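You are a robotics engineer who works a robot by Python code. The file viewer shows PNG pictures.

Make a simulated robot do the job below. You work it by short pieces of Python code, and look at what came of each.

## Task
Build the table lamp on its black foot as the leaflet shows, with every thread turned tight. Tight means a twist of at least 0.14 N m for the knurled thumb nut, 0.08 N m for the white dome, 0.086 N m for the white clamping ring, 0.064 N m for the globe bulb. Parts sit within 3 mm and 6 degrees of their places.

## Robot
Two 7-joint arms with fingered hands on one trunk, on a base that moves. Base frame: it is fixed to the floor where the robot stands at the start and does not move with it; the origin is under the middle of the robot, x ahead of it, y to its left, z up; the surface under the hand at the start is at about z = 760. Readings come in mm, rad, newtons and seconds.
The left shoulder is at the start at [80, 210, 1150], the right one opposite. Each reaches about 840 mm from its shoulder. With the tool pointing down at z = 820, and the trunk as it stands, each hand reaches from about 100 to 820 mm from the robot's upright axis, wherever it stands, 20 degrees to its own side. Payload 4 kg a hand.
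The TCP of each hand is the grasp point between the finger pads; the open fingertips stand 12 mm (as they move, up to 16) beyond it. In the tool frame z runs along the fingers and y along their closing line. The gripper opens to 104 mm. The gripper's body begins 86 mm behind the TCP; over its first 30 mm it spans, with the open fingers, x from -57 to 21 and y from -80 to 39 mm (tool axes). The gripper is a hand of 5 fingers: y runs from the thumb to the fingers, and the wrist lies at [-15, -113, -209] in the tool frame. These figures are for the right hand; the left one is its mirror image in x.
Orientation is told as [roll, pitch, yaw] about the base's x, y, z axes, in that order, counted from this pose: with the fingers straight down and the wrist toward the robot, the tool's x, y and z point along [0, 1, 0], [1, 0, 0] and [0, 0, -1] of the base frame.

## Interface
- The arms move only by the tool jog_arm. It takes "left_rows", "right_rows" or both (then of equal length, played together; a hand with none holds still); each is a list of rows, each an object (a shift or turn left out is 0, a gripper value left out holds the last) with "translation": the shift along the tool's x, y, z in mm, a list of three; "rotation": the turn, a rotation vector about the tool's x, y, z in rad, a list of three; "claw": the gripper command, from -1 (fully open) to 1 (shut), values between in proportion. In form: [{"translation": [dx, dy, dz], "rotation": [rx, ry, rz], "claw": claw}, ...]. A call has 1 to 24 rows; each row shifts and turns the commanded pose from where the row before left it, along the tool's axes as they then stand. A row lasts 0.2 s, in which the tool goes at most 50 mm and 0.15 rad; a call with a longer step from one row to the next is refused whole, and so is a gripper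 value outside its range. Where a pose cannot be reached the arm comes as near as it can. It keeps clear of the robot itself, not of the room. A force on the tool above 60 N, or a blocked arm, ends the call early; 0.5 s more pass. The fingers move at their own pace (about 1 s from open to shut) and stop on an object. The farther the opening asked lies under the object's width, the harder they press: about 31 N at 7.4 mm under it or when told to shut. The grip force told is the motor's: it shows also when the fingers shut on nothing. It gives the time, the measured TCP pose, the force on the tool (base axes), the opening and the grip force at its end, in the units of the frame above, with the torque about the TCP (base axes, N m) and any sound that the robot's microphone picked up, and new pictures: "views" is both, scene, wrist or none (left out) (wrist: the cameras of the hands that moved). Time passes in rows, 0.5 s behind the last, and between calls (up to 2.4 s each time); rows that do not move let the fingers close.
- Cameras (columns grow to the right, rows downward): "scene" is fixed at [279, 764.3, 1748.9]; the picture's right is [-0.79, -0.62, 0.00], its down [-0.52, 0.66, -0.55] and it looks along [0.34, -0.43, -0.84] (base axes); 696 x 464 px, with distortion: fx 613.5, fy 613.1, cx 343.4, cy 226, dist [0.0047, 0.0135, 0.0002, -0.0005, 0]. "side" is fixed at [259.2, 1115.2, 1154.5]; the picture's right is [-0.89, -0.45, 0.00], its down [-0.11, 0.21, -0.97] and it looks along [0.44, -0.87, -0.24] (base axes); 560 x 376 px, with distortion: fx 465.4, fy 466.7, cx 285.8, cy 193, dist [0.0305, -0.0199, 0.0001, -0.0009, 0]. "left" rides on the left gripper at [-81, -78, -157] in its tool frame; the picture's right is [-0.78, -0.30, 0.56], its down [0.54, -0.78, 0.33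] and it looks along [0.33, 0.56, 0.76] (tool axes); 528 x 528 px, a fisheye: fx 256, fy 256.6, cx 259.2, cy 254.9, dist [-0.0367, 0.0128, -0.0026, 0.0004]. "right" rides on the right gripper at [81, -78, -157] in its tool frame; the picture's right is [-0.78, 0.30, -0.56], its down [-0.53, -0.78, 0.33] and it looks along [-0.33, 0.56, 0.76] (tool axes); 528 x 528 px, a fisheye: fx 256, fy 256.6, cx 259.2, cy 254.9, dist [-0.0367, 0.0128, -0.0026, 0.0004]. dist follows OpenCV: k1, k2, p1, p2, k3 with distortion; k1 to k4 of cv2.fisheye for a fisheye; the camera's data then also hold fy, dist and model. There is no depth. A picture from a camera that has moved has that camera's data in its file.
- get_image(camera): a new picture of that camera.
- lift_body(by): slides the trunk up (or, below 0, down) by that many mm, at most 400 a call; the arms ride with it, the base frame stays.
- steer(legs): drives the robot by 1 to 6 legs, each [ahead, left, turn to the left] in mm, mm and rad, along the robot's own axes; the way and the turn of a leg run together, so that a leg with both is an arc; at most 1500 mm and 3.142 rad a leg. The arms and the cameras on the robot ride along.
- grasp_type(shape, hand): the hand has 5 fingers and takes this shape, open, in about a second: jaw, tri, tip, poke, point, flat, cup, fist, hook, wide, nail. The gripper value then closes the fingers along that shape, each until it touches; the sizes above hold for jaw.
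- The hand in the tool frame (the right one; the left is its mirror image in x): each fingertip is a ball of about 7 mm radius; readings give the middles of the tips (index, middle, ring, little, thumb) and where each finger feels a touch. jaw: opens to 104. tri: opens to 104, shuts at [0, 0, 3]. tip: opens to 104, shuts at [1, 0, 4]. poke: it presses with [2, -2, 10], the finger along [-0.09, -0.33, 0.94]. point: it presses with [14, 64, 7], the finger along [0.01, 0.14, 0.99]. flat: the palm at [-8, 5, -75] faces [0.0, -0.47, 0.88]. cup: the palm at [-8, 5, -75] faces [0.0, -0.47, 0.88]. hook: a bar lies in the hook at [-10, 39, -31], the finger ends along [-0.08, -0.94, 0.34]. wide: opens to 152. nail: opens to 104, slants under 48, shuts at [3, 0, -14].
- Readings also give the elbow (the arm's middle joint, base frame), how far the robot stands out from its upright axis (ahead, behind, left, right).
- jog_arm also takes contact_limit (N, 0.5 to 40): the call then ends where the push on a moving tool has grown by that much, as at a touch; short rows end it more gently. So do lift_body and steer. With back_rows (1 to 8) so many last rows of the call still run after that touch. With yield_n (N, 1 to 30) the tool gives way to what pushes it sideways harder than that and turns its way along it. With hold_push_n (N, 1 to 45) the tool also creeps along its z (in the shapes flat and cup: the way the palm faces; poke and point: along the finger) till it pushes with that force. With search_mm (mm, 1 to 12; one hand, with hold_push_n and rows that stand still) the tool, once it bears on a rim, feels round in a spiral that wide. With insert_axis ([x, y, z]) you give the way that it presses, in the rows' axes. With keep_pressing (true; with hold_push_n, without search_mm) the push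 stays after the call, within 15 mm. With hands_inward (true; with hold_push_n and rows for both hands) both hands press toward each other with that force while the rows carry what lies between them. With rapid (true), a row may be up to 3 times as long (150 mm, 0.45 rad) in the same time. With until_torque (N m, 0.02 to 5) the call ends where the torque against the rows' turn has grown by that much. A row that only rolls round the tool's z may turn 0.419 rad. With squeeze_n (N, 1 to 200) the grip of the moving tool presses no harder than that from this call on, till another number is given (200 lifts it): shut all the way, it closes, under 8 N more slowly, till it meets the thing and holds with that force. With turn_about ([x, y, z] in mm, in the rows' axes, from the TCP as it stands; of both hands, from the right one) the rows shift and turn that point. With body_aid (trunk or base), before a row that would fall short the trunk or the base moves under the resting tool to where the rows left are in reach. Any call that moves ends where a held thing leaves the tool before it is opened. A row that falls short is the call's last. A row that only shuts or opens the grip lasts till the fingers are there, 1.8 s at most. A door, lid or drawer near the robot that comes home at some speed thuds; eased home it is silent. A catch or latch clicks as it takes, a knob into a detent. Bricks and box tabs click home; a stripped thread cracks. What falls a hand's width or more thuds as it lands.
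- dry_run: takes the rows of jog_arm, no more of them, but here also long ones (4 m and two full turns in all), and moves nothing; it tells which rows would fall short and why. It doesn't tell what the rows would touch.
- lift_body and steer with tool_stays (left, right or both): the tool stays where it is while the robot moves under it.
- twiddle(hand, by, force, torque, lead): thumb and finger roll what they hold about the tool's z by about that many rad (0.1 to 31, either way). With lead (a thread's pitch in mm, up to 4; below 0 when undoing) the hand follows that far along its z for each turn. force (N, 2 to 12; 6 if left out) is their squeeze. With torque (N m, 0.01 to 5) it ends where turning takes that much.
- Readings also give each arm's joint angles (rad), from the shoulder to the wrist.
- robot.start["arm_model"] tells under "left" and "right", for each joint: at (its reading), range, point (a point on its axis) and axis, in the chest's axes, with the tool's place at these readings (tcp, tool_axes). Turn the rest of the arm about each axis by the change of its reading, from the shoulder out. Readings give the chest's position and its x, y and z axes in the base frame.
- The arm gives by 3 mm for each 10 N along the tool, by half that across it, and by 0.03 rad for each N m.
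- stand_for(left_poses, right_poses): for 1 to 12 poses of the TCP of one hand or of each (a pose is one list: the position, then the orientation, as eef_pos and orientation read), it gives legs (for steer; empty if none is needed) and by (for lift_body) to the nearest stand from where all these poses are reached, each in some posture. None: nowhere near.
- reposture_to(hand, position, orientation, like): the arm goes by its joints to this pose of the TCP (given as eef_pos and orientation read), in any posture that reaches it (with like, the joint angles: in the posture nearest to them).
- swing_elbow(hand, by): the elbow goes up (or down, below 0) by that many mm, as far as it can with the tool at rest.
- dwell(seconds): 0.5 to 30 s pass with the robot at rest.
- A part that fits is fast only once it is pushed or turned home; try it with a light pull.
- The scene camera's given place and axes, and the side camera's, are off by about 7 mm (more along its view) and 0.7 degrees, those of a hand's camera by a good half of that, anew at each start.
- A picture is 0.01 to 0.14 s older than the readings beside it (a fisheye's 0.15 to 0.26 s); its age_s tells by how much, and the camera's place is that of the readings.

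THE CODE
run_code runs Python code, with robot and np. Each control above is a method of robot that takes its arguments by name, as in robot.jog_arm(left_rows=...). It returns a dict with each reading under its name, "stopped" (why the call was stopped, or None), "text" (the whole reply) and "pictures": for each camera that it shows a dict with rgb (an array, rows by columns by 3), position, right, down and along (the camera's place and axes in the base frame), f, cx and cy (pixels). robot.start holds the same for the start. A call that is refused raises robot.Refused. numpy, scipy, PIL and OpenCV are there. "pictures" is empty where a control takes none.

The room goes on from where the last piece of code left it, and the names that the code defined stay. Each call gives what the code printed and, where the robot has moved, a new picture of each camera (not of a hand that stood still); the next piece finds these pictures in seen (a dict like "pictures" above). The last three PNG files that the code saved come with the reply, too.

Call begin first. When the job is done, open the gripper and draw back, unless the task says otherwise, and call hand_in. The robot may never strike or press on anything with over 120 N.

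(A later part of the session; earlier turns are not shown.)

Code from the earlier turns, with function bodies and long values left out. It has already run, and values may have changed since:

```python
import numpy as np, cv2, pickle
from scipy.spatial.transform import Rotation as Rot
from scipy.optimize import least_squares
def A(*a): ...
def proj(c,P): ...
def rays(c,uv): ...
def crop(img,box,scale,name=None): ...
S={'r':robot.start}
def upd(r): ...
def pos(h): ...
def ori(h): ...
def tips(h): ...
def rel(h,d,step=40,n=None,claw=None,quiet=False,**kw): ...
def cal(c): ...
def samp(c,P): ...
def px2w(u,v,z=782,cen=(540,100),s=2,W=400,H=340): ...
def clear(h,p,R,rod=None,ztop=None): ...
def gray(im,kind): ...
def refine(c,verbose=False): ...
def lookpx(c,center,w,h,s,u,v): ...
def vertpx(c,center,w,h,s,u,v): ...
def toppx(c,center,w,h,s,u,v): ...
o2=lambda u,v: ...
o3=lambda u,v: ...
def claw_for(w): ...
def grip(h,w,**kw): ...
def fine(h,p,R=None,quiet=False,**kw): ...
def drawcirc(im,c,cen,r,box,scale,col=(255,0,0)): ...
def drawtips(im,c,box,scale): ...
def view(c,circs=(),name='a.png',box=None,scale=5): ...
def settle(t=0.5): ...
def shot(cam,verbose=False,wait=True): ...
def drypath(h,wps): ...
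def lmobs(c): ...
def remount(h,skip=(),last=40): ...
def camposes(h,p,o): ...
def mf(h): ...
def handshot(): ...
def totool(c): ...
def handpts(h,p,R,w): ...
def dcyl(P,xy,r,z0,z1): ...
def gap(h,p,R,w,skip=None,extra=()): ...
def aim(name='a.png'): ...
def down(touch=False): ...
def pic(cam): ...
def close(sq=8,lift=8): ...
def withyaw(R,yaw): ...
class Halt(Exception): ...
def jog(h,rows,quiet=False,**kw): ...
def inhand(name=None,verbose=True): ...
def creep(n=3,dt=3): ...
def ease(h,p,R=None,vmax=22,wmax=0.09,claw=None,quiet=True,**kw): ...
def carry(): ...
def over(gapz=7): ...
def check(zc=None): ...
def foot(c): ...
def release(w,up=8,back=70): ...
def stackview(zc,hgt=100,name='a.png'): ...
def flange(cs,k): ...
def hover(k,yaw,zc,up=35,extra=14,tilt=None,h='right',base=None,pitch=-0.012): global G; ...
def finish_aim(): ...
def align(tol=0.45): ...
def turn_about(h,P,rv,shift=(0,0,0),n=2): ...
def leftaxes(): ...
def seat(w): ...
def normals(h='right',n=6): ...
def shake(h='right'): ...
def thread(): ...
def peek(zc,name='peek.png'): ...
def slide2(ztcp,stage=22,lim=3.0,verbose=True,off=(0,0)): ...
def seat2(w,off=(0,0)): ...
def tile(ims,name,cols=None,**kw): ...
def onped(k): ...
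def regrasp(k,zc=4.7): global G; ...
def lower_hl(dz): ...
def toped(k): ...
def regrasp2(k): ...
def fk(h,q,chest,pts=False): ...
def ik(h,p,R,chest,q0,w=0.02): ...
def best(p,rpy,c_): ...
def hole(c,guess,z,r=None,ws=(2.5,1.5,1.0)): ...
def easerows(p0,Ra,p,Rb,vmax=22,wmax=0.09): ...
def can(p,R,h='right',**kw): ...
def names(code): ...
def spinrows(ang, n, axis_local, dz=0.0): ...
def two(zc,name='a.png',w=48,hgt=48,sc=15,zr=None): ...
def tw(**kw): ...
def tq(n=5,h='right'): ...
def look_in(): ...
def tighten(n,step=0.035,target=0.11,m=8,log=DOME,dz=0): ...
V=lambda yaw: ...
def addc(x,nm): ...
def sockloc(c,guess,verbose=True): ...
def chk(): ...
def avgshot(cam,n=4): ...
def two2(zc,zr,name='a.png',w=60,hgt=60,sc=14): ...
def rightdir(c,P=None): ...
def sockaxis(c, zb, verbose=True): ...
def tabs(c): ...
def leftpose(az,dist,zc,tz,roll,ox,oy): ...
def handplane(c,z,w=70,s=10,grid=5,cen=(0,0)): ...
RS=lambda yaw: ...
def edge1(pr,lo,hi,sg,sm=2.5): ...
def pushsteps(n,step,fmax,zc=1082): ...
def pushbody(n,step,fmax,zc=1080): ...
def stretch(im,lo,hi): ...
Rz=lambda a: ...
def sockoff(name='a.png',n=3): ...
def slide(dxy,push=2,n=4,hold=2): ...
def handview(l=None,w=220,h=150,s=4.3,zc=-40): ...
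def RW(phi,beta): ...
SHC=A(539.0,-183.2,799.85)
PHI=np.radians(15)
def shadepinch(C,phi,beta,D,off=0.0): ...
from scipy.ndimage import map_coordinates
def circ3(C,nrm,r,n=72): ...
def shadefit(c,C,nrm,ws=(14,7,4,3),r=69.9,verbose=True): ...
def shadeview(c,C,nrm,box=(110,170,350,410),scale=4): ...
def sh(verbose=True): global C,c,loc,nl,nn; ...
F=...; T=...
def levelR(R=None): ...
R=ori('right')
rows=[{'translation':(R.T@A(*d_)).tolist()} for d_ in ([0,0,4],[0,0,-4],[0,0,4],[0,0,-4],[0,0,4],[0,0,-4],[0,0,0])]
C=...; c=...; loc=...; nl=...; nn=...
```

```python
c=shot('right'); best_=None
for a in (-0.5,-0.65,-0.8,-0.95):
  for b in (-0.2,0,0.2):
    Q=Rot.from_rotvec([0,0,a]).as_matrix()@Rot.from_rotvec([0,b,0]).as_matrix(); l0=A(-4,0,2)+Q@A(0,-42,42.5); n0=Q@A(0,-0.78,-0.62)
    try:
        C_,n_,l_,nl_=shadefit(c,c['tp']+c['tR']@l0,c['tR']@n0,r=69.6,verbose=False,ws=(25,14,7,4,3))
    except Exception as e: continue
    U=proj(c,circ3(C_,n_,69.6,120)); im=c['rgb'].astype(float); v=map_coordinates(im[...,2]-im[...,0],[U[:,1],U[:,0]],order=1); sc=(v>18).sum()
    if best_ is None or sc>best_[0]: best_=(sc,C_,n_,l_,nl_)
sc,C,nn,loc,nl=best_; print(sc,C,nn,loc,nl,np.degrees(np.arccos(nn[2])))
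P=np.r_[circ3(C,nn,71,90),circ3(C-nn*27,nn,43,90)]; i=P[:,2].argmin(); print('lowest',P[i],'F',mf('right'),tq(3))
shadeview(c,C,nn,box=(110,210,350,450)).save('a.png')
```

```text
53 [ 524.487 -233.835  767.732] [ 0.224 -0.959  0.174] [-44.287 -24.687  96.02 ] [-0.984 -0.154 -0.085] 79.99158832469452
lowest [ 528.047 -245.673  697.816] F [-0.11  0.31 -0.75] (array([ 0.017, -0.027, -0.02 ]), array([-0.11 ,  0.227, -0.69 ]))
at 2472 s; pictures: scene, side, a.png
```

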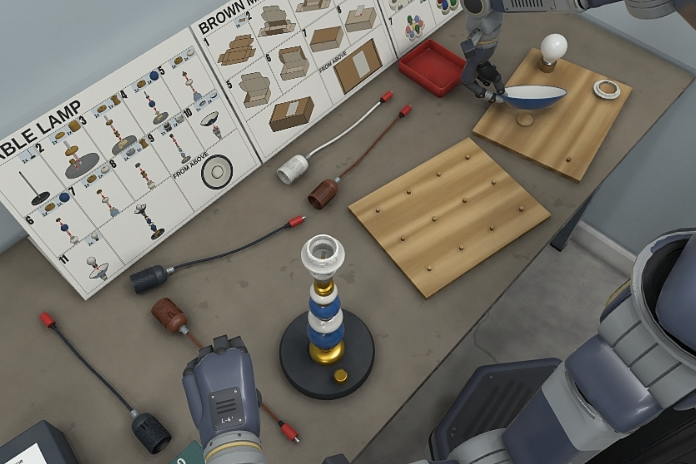

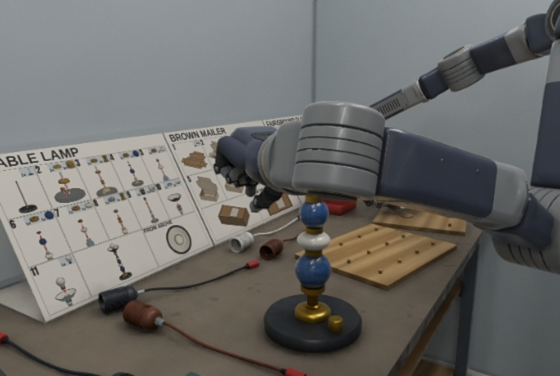

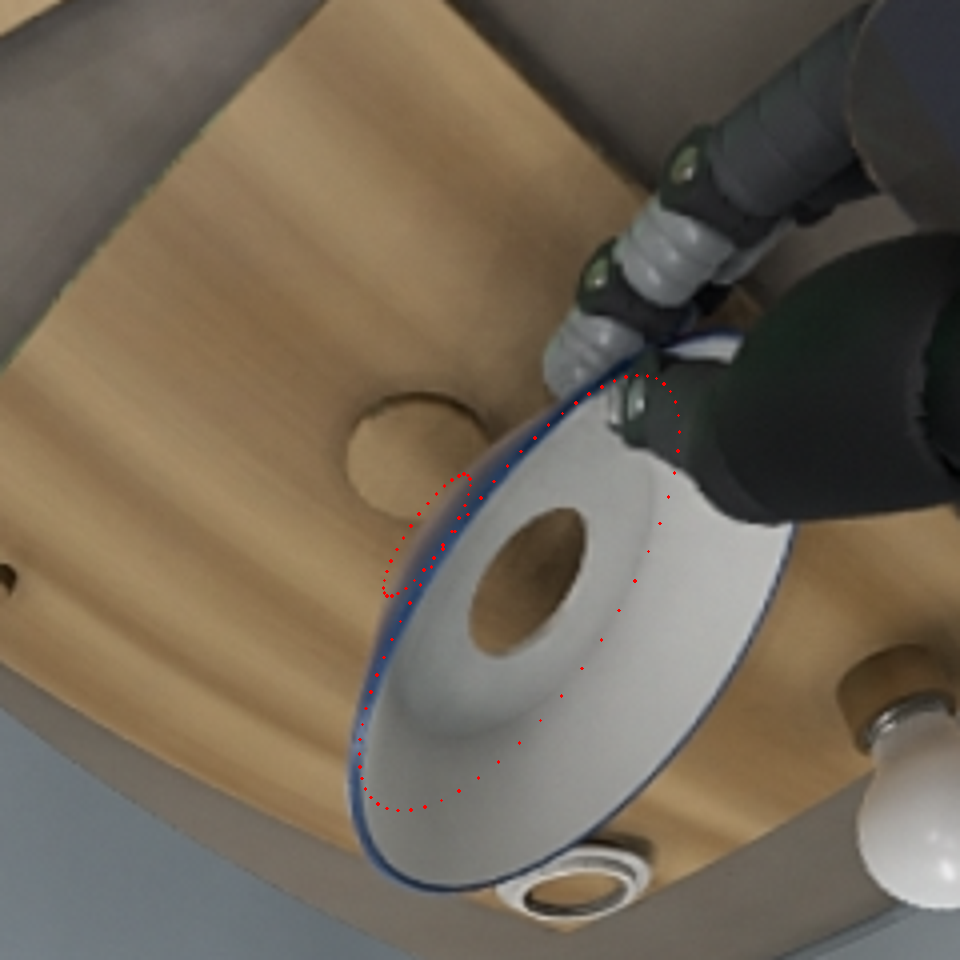

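```python
Pr=np.array([(352,770),(362,700),(388,630),(430,560),(480,490),(560,410),(620,365),(700,333),(795,530),(775,610),(730,690),(660,775),(590,840),(520,875),(450,890),(385,868)])/4+A(110,210)-0.5
Ph=np.array([(472,615),(497,655),(545,625),(585,540),(565,508),(510,535)])/4+A(110,210)-0.5
def f(p):
    n_=A(p[3],p[4],1); n_/=np.linalg.norm(n_); o=[]
    for Pts,Cc,r_ in ((Pr,p[:3],69.6),(Ph,p[:3]-n_*25.5,19.6)):
        d=rays(c,Pts); Q=c['position']+d*(((Cc-c['position'])@n_)/(d@n_))[:,None]; o.append(np.linalg.norm(Q-Cc,axis=1)-r_)
    return np.concatenate(o)
o=least_squares(f,[550,-225,815,0.1,-0.8],x_scale=[1,1,1,.02,.02]); print(o.x,np.abs(o.fun).mean())
n_=A(o.x[3],o.x[4],1); C,nn,loc,nl=shadefit(c,o.x[:3],n_/np.linalg.norm(n_),r=69.6,ws=(4,3)); print(np.degrees(np.arccos(nn[2])),nn)
P=np.r_[circ3(C,nn,71,90),circ3(C-nn*27,nn,43,90)]; i=P[:,2].argmin(); print('lowest',P[i], 'tcp',c['tp'])
shadeview(c,C,nn,box=(110,210,350,450)).save('a.png')
```

```text
[596.481 -87.603 914.747  -1.576   1.399] 0.6352463403370542
numpy/_core/fromnumeric.py:3860: RuntimeWarning: Mean of empty slice.
  return _methods._mean(a, axis=axis, dtype=dtype,
numpy/_core/_methods.py:144: RuntimeWarning: invalid value encountered in scalar divide
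  ret = ret.dtype.type(ret / rcount)
shade [596.5 -87.6 914.7] tilt deg [-38.7  34.4] n 0 e nan local [ 78.  -68.  -81.1] [ 0.755 -0.647  0.103]
64.61228518276664 [-0.676  0.6    0.429]
lowest [573.027 -68.174 850.611] tcp [ 599.205 -167.713  810.576]
at 2472 s; pictures: a.png
```

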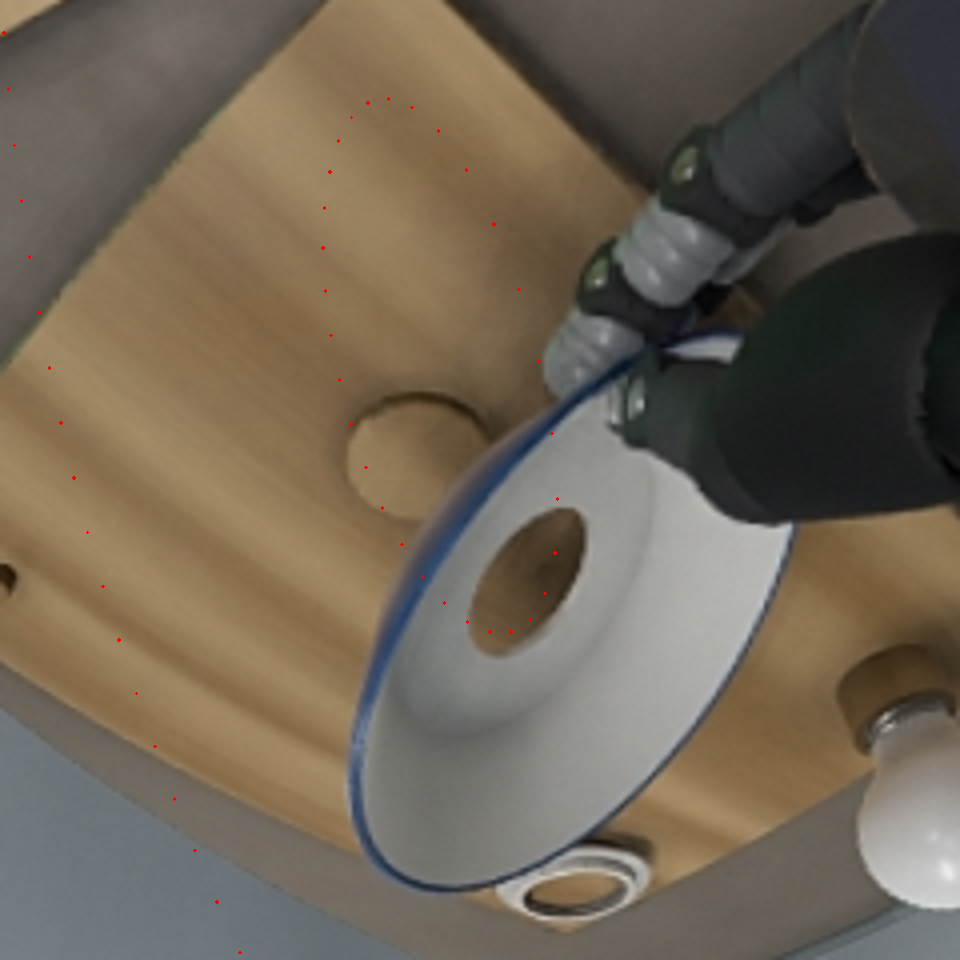

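```python
from scipy.spatial import cKDTree
def f(p):
    n_=A(p[3],p[4],1); n_/=np.linalg.norm(n_); o=[]
    for Pts,Cc,r_ in ((Pr,p[:3],69.6),(Ph,p[:3]-n_*25.5,19.6)):
        U=proj(c,circ3(Cc,n_,r_,360)); j=cKDTree(U).query(Pts)[1]; Tn=U[(j+1)%360]-U[j-1]; Tn/=np.linalg.norm(Tn,axis=1)[:,None]; d=Pts-U[j]; o.append(d[:,0]*Tn[:,1]-d[:,1]*Tn[:,0])
    return np.concatenate(o)
rs=[least_squares(f,[550,-215,812,a,b],x_scale=[1,1,1,.02,.02]) for a in (-0.3,0,0.3) for b in (-0.4,-0.8)]; o=min(rs,key=lambda t:t.cost); print(o.x,np.abs(o.fun).mean())
n_=A(o.x[3],o.x[4],1); C,nn,loc,nl=shadefit(c,o.x[:3],n_/np.linalg.norm(n_),r=69.6,ws=(3,3)); print(np.degrees(np.arccos(nn[2])),nn)
P=np.r_[circ3(C,nn,71,90),circ3(C-nn*27,nn,43,90)]; i=P[:,2].argmin(); print('lowest',P[i], 'tcp',c['tp'])
shadeview(c,C,nn,box=(110,210,350,450)).save('a.png')
```

```text
[ 563.154 -220.192  821.595    0.675   -0.467] 0.6005176397778621
shade [ 562.1 -221.5  820.4] tilt deg [ 30.2 -21.4] n 44 e 0.08 local [-42.2 -39.5  31.9] [-0.498 -0.32  -0.806]
40.22259530652549 [ 0.527 -0.373  0.764]
lowest [ 574.876 -230.142  771.969] tcp [ 599.205 -167.713  810.576]
at 2472 s; pictures: a.png
```

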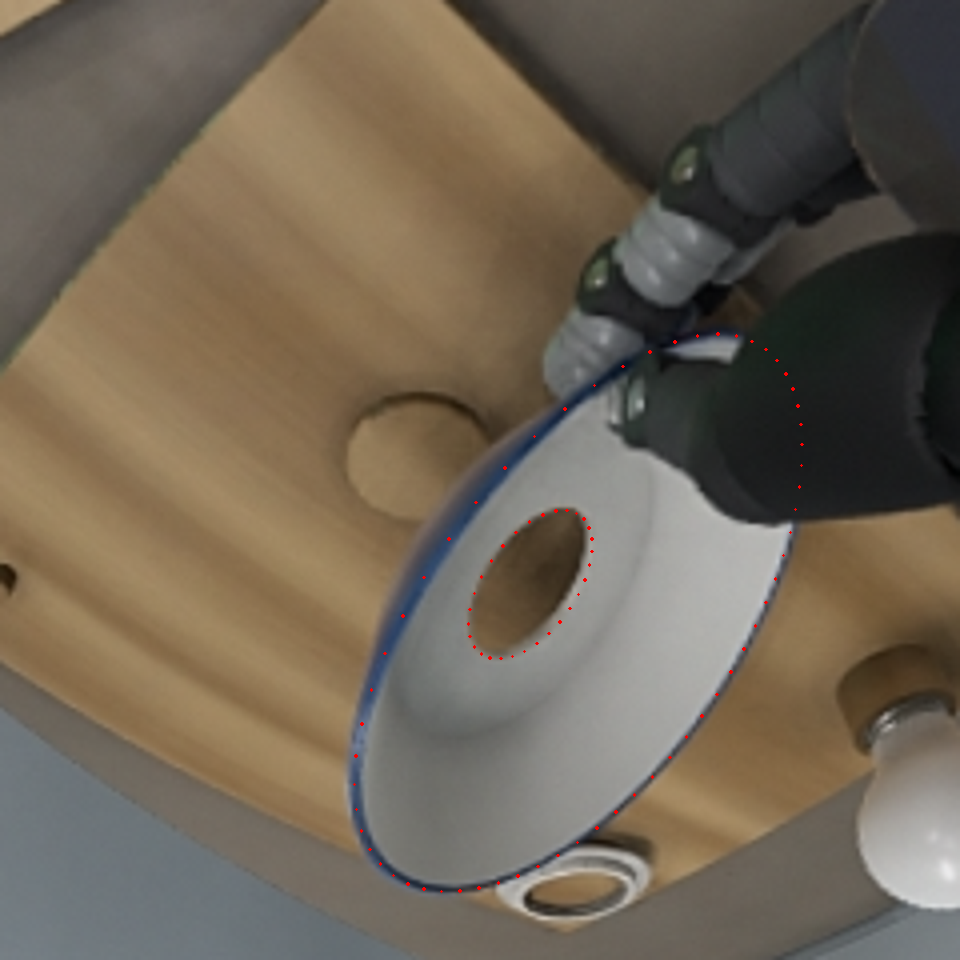

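```python
ims=[]
for sq in (10,5):
    r=jog('right',[{'claw':1},{},{}],squeeze_n=sq,quiet=True); r=upd(robot.dwell(seconds=2)); print(sq,r['right_mean force'],r.get('right_touch'),tips('right')[[0,1,4]].round(1).tolist(),r['right_gripper_force'],r.get('heard'))
    c=shot('right'); ims.append(crop(c,(110,210,350,450),3.5))
tile(ims,'a.png');
```

```text
10 [-0.21, 0.11, -0.39] [[7.8, 0.0, 2.7], [-8.5, -0.9, 4.6], None, None, [1.5, -2.4, 3.0]] [[6.9, 3.4, 2.2], [-9.3, 5.1, 3.9], [1.8, -6.2, 3.6]] 9.7 None
5 [0.14, 0.09, -0.31] [[6.1, -0.9, 4.2], [-7.3, 1.1, 6.3], None, None, [1.7, -2.7, 3.3]] [[6.6, 4.2, 2.6], [-8.8, 6.6, 4.0], [0.2, -6.4, 4.4]] 5.0 None
at 2479 s; pictures: scene, side, a.png
```

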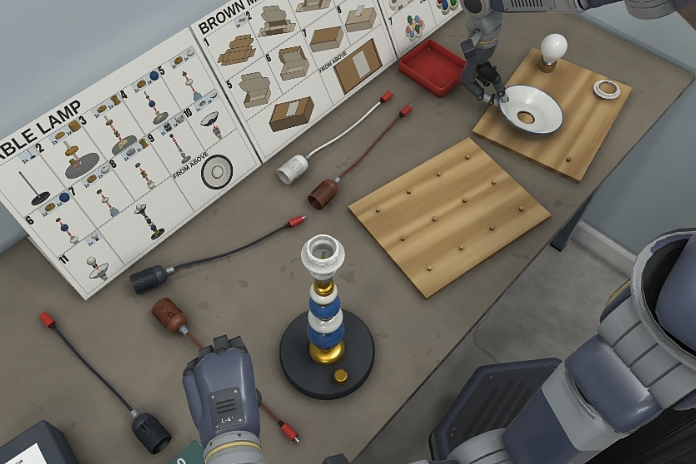

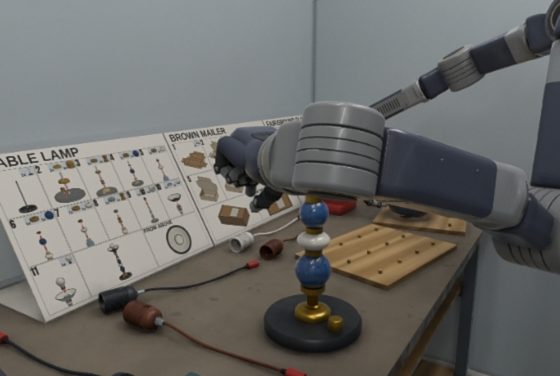

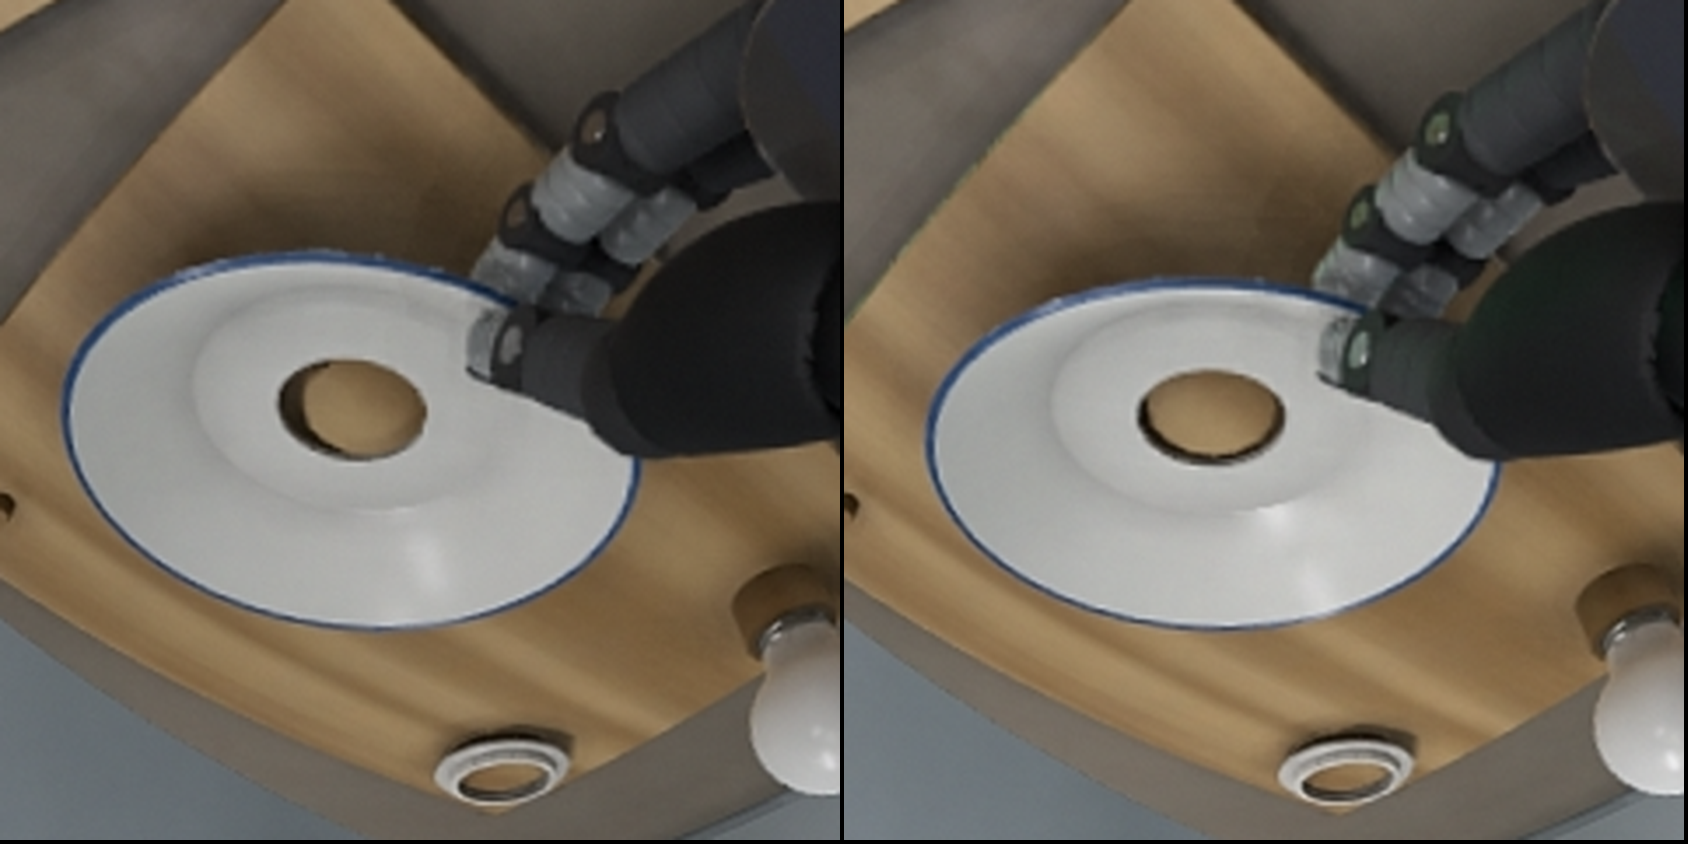

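```python
c=shot('right'); C,nn,loc,nl=shadefit(c,A(535,-185,804),A(-0.15,-0.05,1),r=69.6,ws=(20,10,5,3))
ease('right',[600.0,-167.8,801],RW(PHI,np.radians(44)),vmax=2,wmax=0.02); sh(); print(mf('right'))
ease('right',[600.0,-167.8,795.5],RW(PHI,np.radians(45)),vmax=2,wmax=0.02); sh(); print(mf('right'),S['r'].get('right_touch'))
shadeview(c,C,nn,box=(110,200,350,440)).save('a.png')
```

```text
shade [ 537.1 -187.7  806.1] tilt deg [-6.4 -8.1] n 58 e 0.06 local [ -3.1 -38.3  52.8] [-0.108 -0.847 -0.521]
shade [ 538.1 -186.6  802.3] tilt deg [-2.3 -3.7] n 62 e 0.04 local [ -4.1 -45.1  46.2] [-0.051 -0.761 -0.647]
[-0.16  0.16  0.25]
shade [ 538.9 -185.2  800.4] tilt deg [-0.5 -1.7] n 65 e 0.04 local [ -2.  -47.6  42.7] [-0.03  -0.716 -0.697]
[1.56 1.08 0.42] [[8.1, 1.3, 4.1], [-8.2, 1.1, 3.8], None, None, [1.0, -0.8, 3.5]]
at 2484 s; pictures: scene, right, side, a.png
```

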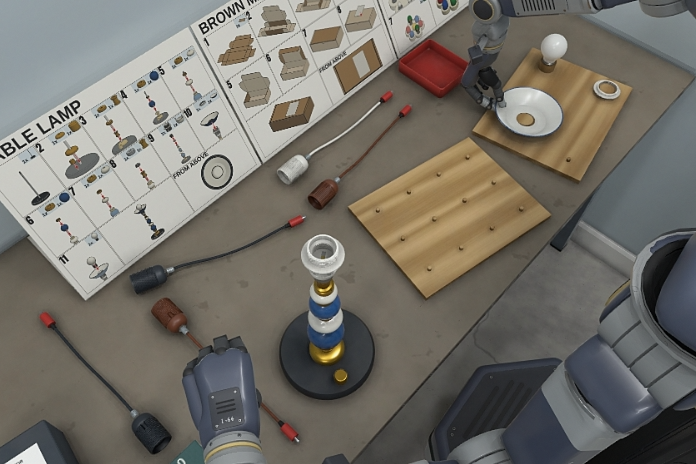

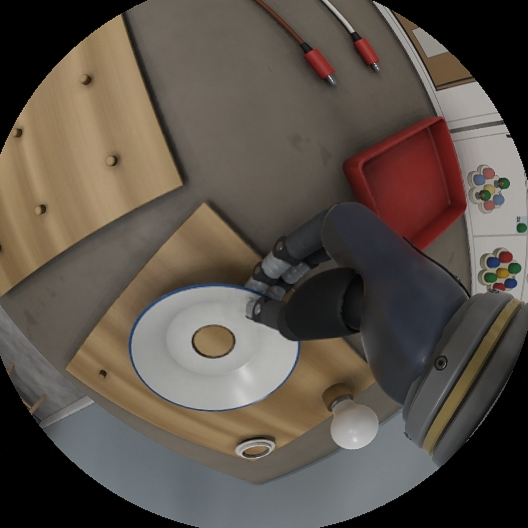

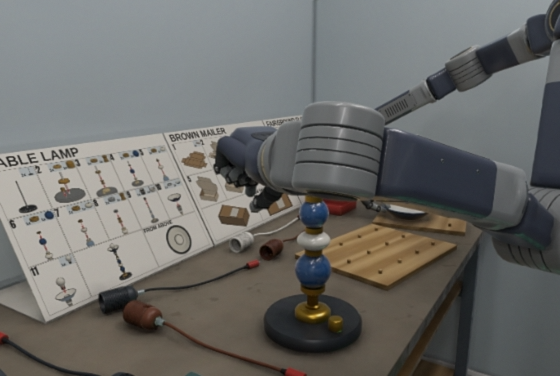

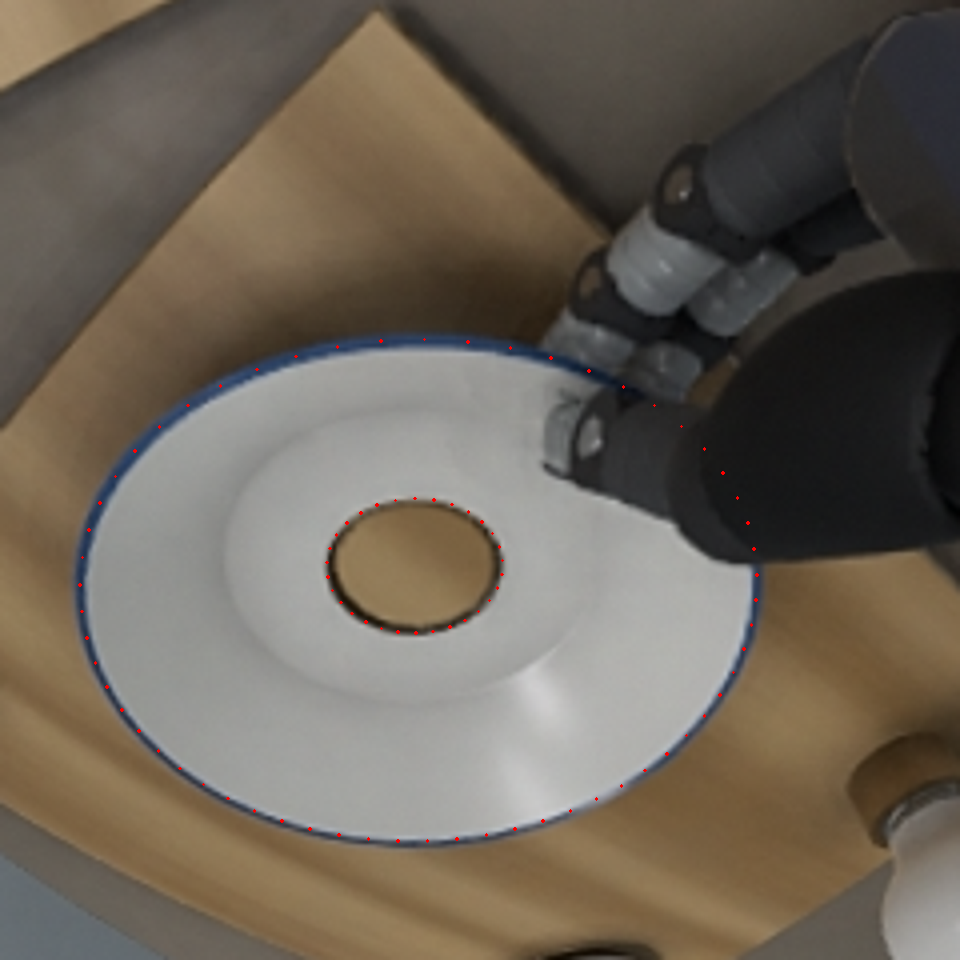

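```python
r=jog('right',[{'claw':0.80,'translation':[0,-1.0,0]},{},{}],quiet=True); print(r['right_opening'],mf('right'))
c=shot('right'); C,nn,loc,nl=shadefit(c,SHC,A(0,0,1.),r=69.6); B2_=np.radians(43)
pg,Rg=shadepinch(C,PHI,B2_,14,1.3); 
ease('right',pos('right'),Rg,wmax=0.02)
for i in range(2):
    c=shot('right'); C,nn,loc,nl=shadefit(c,SHC,A(0,0,1.),r=69.6); pg,Rg=shadepinch(C,PHI,B2_,14,1.3); dd=c['tR'].T@(pg-c['tp']); print(dd)
    if np.linalg.norm(dd)<0.8: break
    r=rel('right',c['tR']@dd,step=1.0,contact_limit=2.5,quiet=True); print(r['stopped'],mf('right'),S['r'].get('right_touch'))
c=shot('right'); C,nn,loc,nl=shadefit(c,SHC,A(0,0,1.),r=69.6); pg,Rg=shadepinch(C,PHI,B2_,14,1.3); print(c['tR'].T@(pg-c['tp']),pos('right'))
```

```text
10.7 [-0.12 -0.2   0.  ]
shade [ 539.2 -184.5  799.4] tilt deg [ 0.  -0.3] n 65 e 0.04 local [ -1.  -45.2  42.3] [-0.009 -0.706 -0.708]
shade [ 539.4 -184.4  799.4] tilt deg [-0.  -0.4] n 66 e 0.04 local [ -1.7 -43.7  43.7] [-0.003 -0.731 -0.682]
[-1.553  2.975  3.694]
right t 2490.4 pos [599.7, -167.4, 793.5] rpy [0.002, 0.813, 0.262] F [0.4, 0.4, 2.6] T [0.02, -0.07, 0.01] open 10.6 grip 0.1 stop stopped in row 5 (right hand): the force on the tool changed by as much as was asked; the commanded pose now lies on the row's line, as far along as the tool got
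    {'right_touch': [None, [-7.5, 28.2, 1.5], None, None, None], "right joints allow a turn about the tool's z of": [1.396, -0.349], 'stopped in row 5 (right hand)': "the force on the tool changed by as much as was asked; the commanded pose now lies on the row's line, as far along as the tool got"}
stopped in row 5 (right hand): the force on the tool changed by as much as was asked; the commanded pose now lies on the row's line, as far along as the tool got [0.51 0.42 3.01] [None, [-7.4, 27.5, 3.3], None, None, None]
shade [ 539.2 -184.6  799.4] tilt deg [ 0.1 -0.3] n 69 e 0.05 local [ -0.5 -46.9  42.8] [-0.002 -0.727 -0.687]
[-0.43  -0.027  2.934]
right t 2492.8 pos [600.1, -169.3, 794.2] rpy [0.003, 0.813, 0.261] F [0.5, 0.2, 0.2] T [0.02, -0.02, -0.03] open 10.0 grip 0.0 stop stopped in row 3 (right hand): the force on the tool changed by as much as was asked; the commanded pose now lies on the row's line, as far along as the tool got
    {'right_touch': [None, [-7.8, 28.0, 3.1], None, None, None], "right joints allow a turn about the tool's z of": [1.396, -0.349], 'stopped in row 3 (right hand)': "the force on the tool changed by as much as was asked; the commanded pose now lies on the row's line, as far along as the tool got"}
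stopped in row 3 (right hand): the force on the tool changed by as much as was asked; the commanded pose now lies on the row's line, as far along as the tool got [0.17 0.04 0.37] [None, [-6.9, 28.5, 2.6], None, None, None]
shade [ 538.1 -184.7  799.4] tilt deg [ 0.1 -0.2] n 67 e 0.04 local [ -0.4 -47.5  43.3] [-0.001 -0.729 -0.685]
[-0.296 -0.773  3.286] [ 600.2 -168.8  794.1]
at 2494 s; pictures: scene, right, side
```

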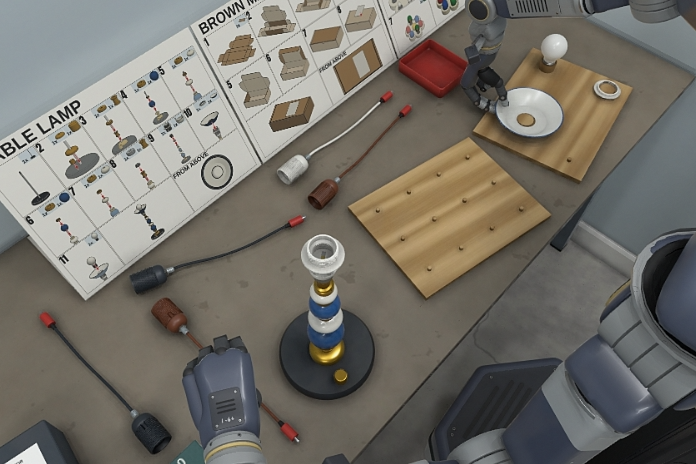

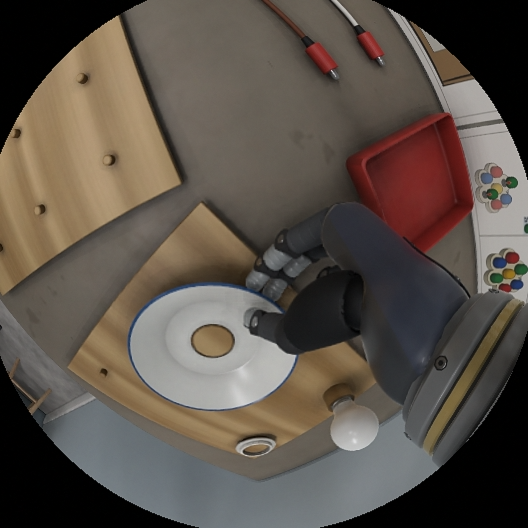

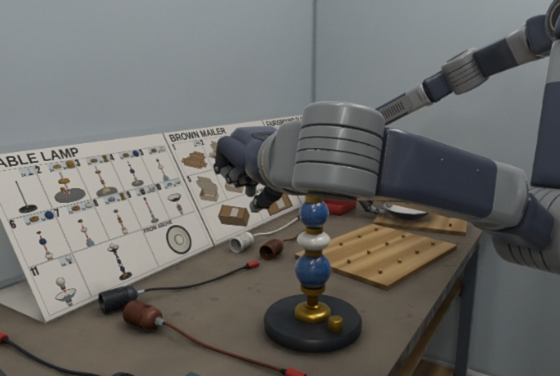

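```python
B2_=np.radians(52); rel('right',[0,0,0.8],n=1,quiet=True)
ease('right',pos('right'),RW(PHI,B2_),wmax=0.03)
for i in range(3):
    c=shot('right'); C,nn,loc,nl=shadefit(c,SHC,A(0,0,1.),r=69.6); pg,Rg=shadepinch(C,PHI,B2_,14,1.0); dd=c['tR'].T@(pg-c['tp']); print(dd)
    if np.linalg.norm(dd)<0.9: break
    r=rel('right',c['tR']@dd*0.9,step=1.0,contact_limit=2.5,quiet=True); print(r['stopped'],mf('right'),S['r'].get('right_touch'))
    if r['stopped']: break
r=jog('right',[{'claw':1}],squeeze_n=11); T,F=tq(3); print(F,T,S['r']['right_gripper_force'],S['r'].get('right_touch'),tips('right')[[0,1,4]].round(1).tolist()); sh()
shadeview(c,C,nn,box=(110,200,350,440)).save('a.png')
```

```text
shade [ 538.2 -184.3  798.3] tilt deg [-0.  -0.1] n 76 e 0.04 local [ -0.  -51.9  36.3] [-0.002 -0.621 -0.784]
[-0.076  0.024  3.618]
None [0.05 0.25 0.12] None
shade [ 538.2 -184.4  798.6] tilt deg [-0.1 -0.3] n 71 e 0.05 local [ -0.2 -51.6  33.1] [-0.003 -0.623 -0.783]
[-0.293  0.326  0.366]
right t 2500.2 pos [597.7, -170.2, 792.4] rpy [0.004, 0.671, 0.264] F [0.0, 0.2, 0.4] T [0.02, 0.01, -0.04] open 0.1 grip 10.8 stop None
    {'left_mean force': [-0.16, -0.19, 0.01], 'right_mean force': [0.28, -0.3, 0.15], 'right_touch': [[8.1, 1.2, 2.4], [-7.7, 1.4, 3.1], None, None, [-1.4, -2.4, 3.7]], "right joints allow a turn about the tool's z of": [1.745, -0.524]}
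[-0.233  0.117 -0.103] [-0.03  0.02  0.  ] 10.8 [[8.0, 0.9, 2.8], [-7.9, 0.8, 3.6], None, None, [-0.9, -1.1, 3.9]] [[9.3, 5.7, 3.5], [-8.2, 6.6, 4.0], [0.1, -6.5, 4.0]]
shade [ 539.1 -184.1  798.5] tilt deg [ 0.  -0.2] n 80 e 0.05 local [ -0.2 -50.8  32.4] [-0.002 -0.621 -0.784]
at 2502 s; pictures: scene, right, side, a.png
```

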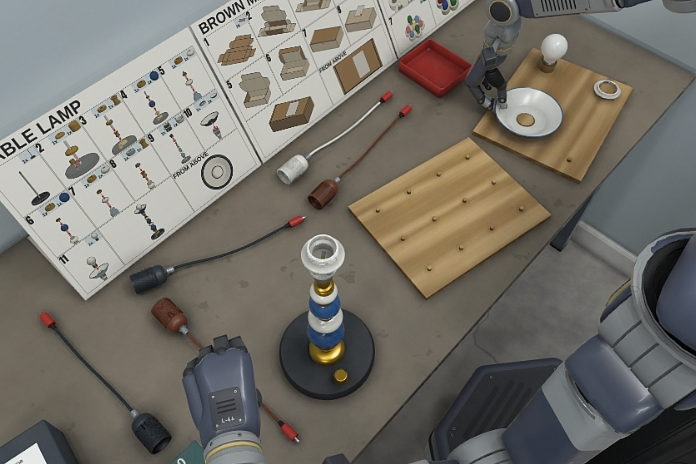

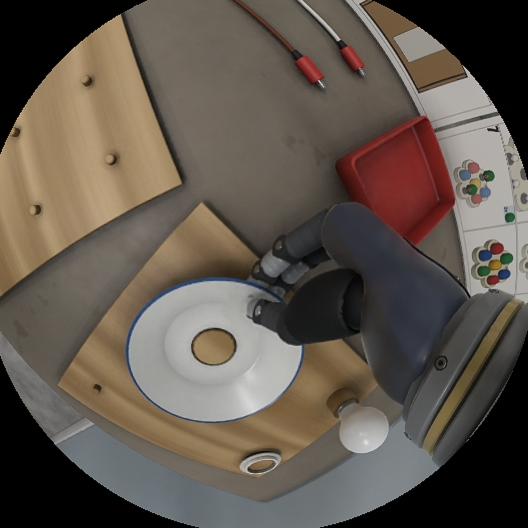

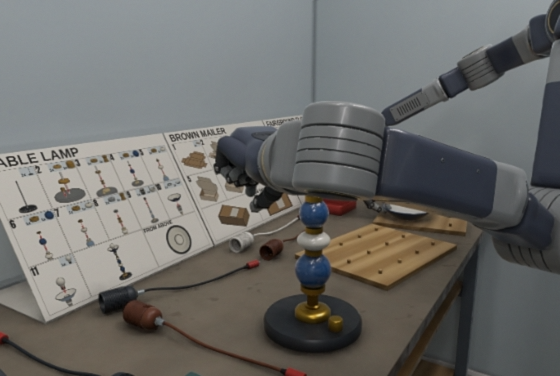

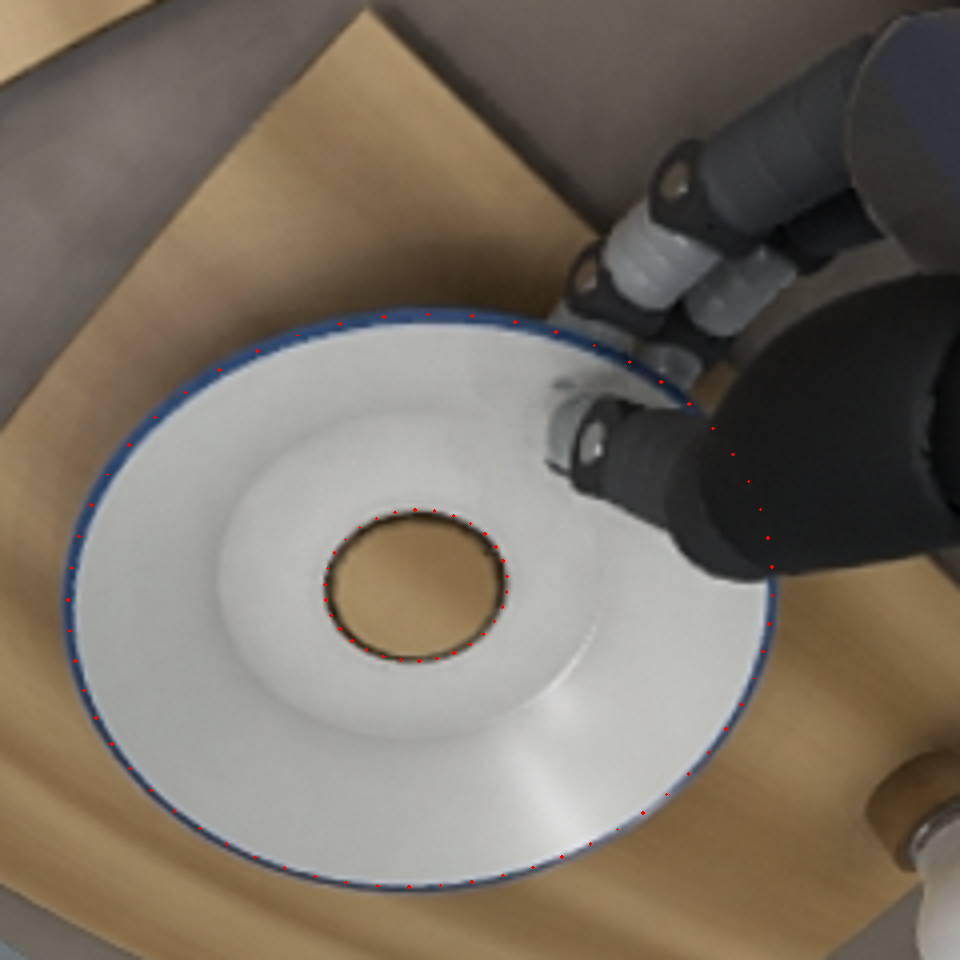

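```python
p0_=pos('right')
for dz,b in ((4,46),(8,40),(12,34),(16,28)):
    ease('right',p0_+A(0,0,dz),RW(PHI,np.radians(b)),vmax=2,wmax=0.03); T,F=tq(2); print(dz,b,'F',F.round(2),S['r']['right_gripper_force'],S['r'].get('right_touch')); 
    c=shot('right'); C,nn,loc,nl=shadefit(c,C,nn,r=69.6,ws=(16,8,4,3))
shadeview(c,C,nn,box=(110,200,350,440)).save('a.png')
```

```text
4 46 F [-0.11  0.1  -0.48] 11.4 [[7.8, 1.7, 4.3], [-7.5, 0.7, 4.3], None, None, [-1.3, -2.1, 2.4]]
shade [ 538.2 -183.8  800.9] tilt deg [-1.6  1. ] n 69 e 0.05 local [  0.5 -47.1  38.5] [ 0.019 -0.707 -0.707]
8 40 F [-0.15  0.42 -0.86] 10.7 [[6.6, 1.7, 4.5], [-9.8, 0.8, 4.1], None, None, [-1.1, -1.8, 2.8]]
shade [ 538.1 -184.4  803. ] tilt deg [-5.   1.2] n 58 e 0.06 local [  0.8 -40.7  46.1] [ 0.046 -0.815 -0.578]
12 34 F [-0.05 -0.14 -1.03] 10.9 [[6.7, 0.7, 5.1], [-7.8, 1.2, 4.5], None, None, [-2.6, -1.8, 2.3]]
shade [ 536.6 -188.   809.8] tilt deg [-3.2  0.7] n 57 e 0.04 local [ -1.  -37.8  49.3] [ 0.026 -0.855 -0.518]
16 28 F [ 0.03  0.07 -0.99] 10.8 [[7.0, 0.5, 4.5], [-8.4, 0.9, 5.8], None, None, [-1.8, -2.2, 2.0]]
shade [ 534.2 -185.4  815.5] tilt deg [-0.7  1.2] n 58 e 0.04 local [ -1.1 -37.7  49.4] [ 0.022 -0.856 -0.516]
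at 2516 s; pictures: scene, right, side, a.png
```

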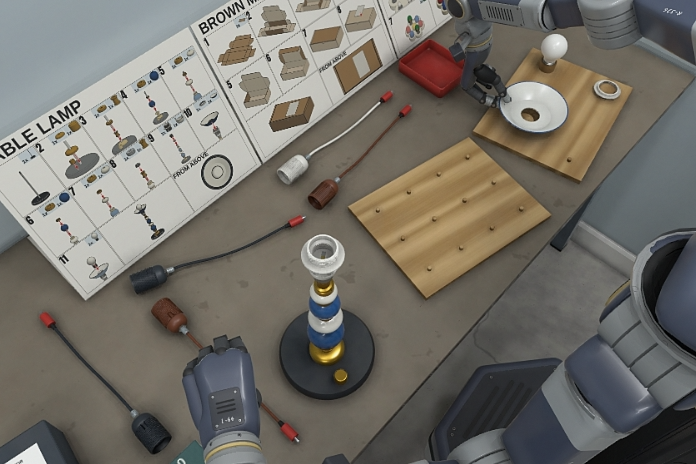

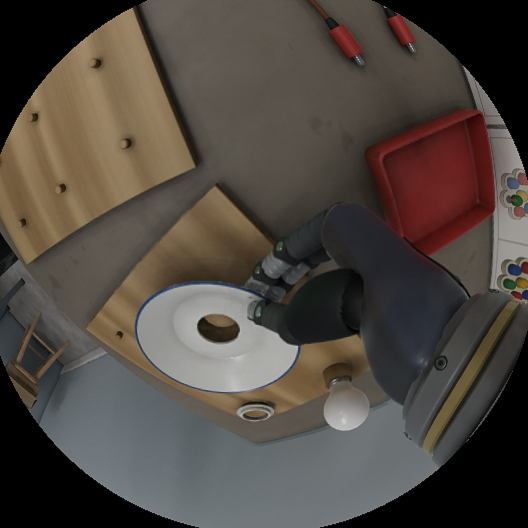

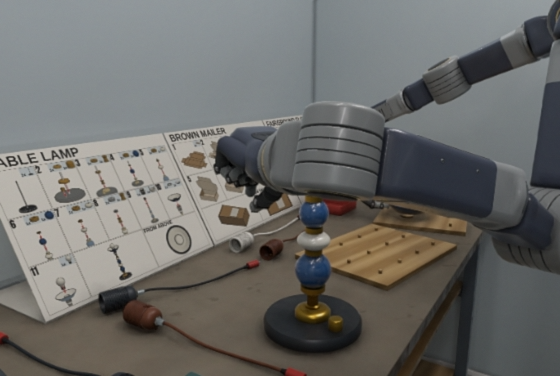

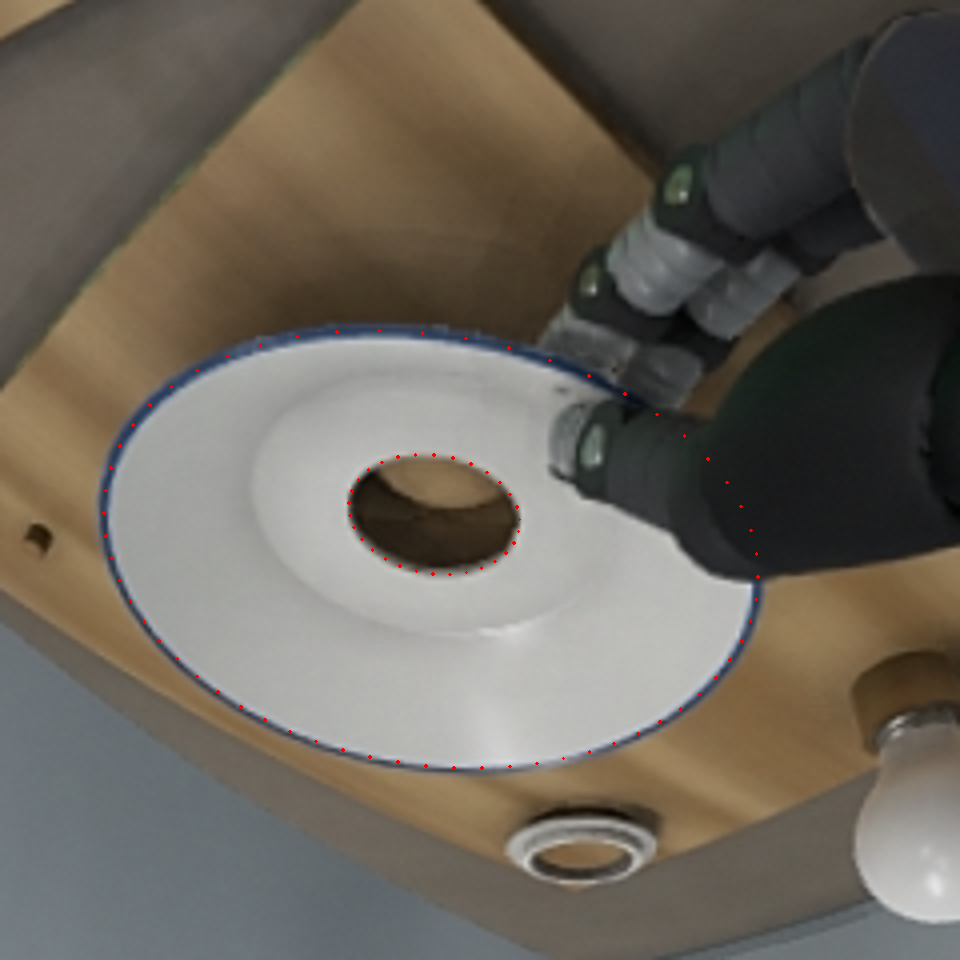

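```python
chk(); print(S['r']['right_joint angles'])
for i in range(3): upd(robot.dwell(seconds=8)); sh()
R=ori('right'); rows=[{'translation':(R.T@A(*d_)).tolist()} for d_ in ([0,0,4],[0,0,-4],[0,0,4],[0,0,-4],[0,0,4],[0,0,-4],[0,0,0],[0,5,0],[0,-5,0],[0,5,0],[0,-5,0],[0,0,0])]; jog('right',rows,quiet=True); sh()
for i in range(3): upd(robot.dwell(seconds=10)); sh()
print(S['r']['right_mean force'],S['r'].get('right_touch'),S['r']['right_gripper_force'])
```

```text
[ 592.1 -169.4  808.3] [-0.005, 1.023, 0.264] open 0.1 11.3
[0.325, 1.154, -1.923, 0.056, 1.712, -1.461, -0.476]
shade [ 534.2 -185.4  815.4] tilt deg [-0.7  1.2] n 58 e 0.06 local [ -1.1 -37.7  49.4] [ 0.022 -0.856 -0.516]
shade [ 534.3 -185.7  814.2] tilt deg [-1.8  1. ] n 60 e 0.05 local [ -1.4 -36.6  50.1] [ 0.024 -0.866 -0.5  ]
shade [ 534.2 -185.4  814.5] tilt deg [-1.2  0.1] n 61 e 0.04 local [ -1.1 -36.9  49.9] [ 0.005 -0.863 -0.504]
shade [ 532.9 -184.   816.5] tilt deg [-1.1  0.1] n 57 e 0.05 local [ -1.1 -36.9  49.8] [ 0.005 -0.863 -0.505]
shade [ 532.8 -184.1  816.5] tilt deg [-1.1  0.2] n 59 e 0.05 local [ -1.1 -36.9  49.9] [ 0.006 -0.863 -0.505]
shade [ 533.  -183.3  817.4] tilt deg [-0.6  0.6] n 57 e 0.05 local [ -0.4 -37.6  49.1] [ 0.01  -0.858 -0.514]
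shade [ 532.8 -183.5  816.2] tilt deg [-1.6 -0.8] n 57 e 0.07 local [ -0.5 -36.6  49.9] [-0.009 -0.869 -0.494]
[-0.23, -0.19, -0.91] [[8.3, 1.0, 4.8], [-7.5, 0.7, 6.3], None, None, [-1.5, -2.2, 1.3]] 10.7
at 2576 s; pictures: scene, side
```

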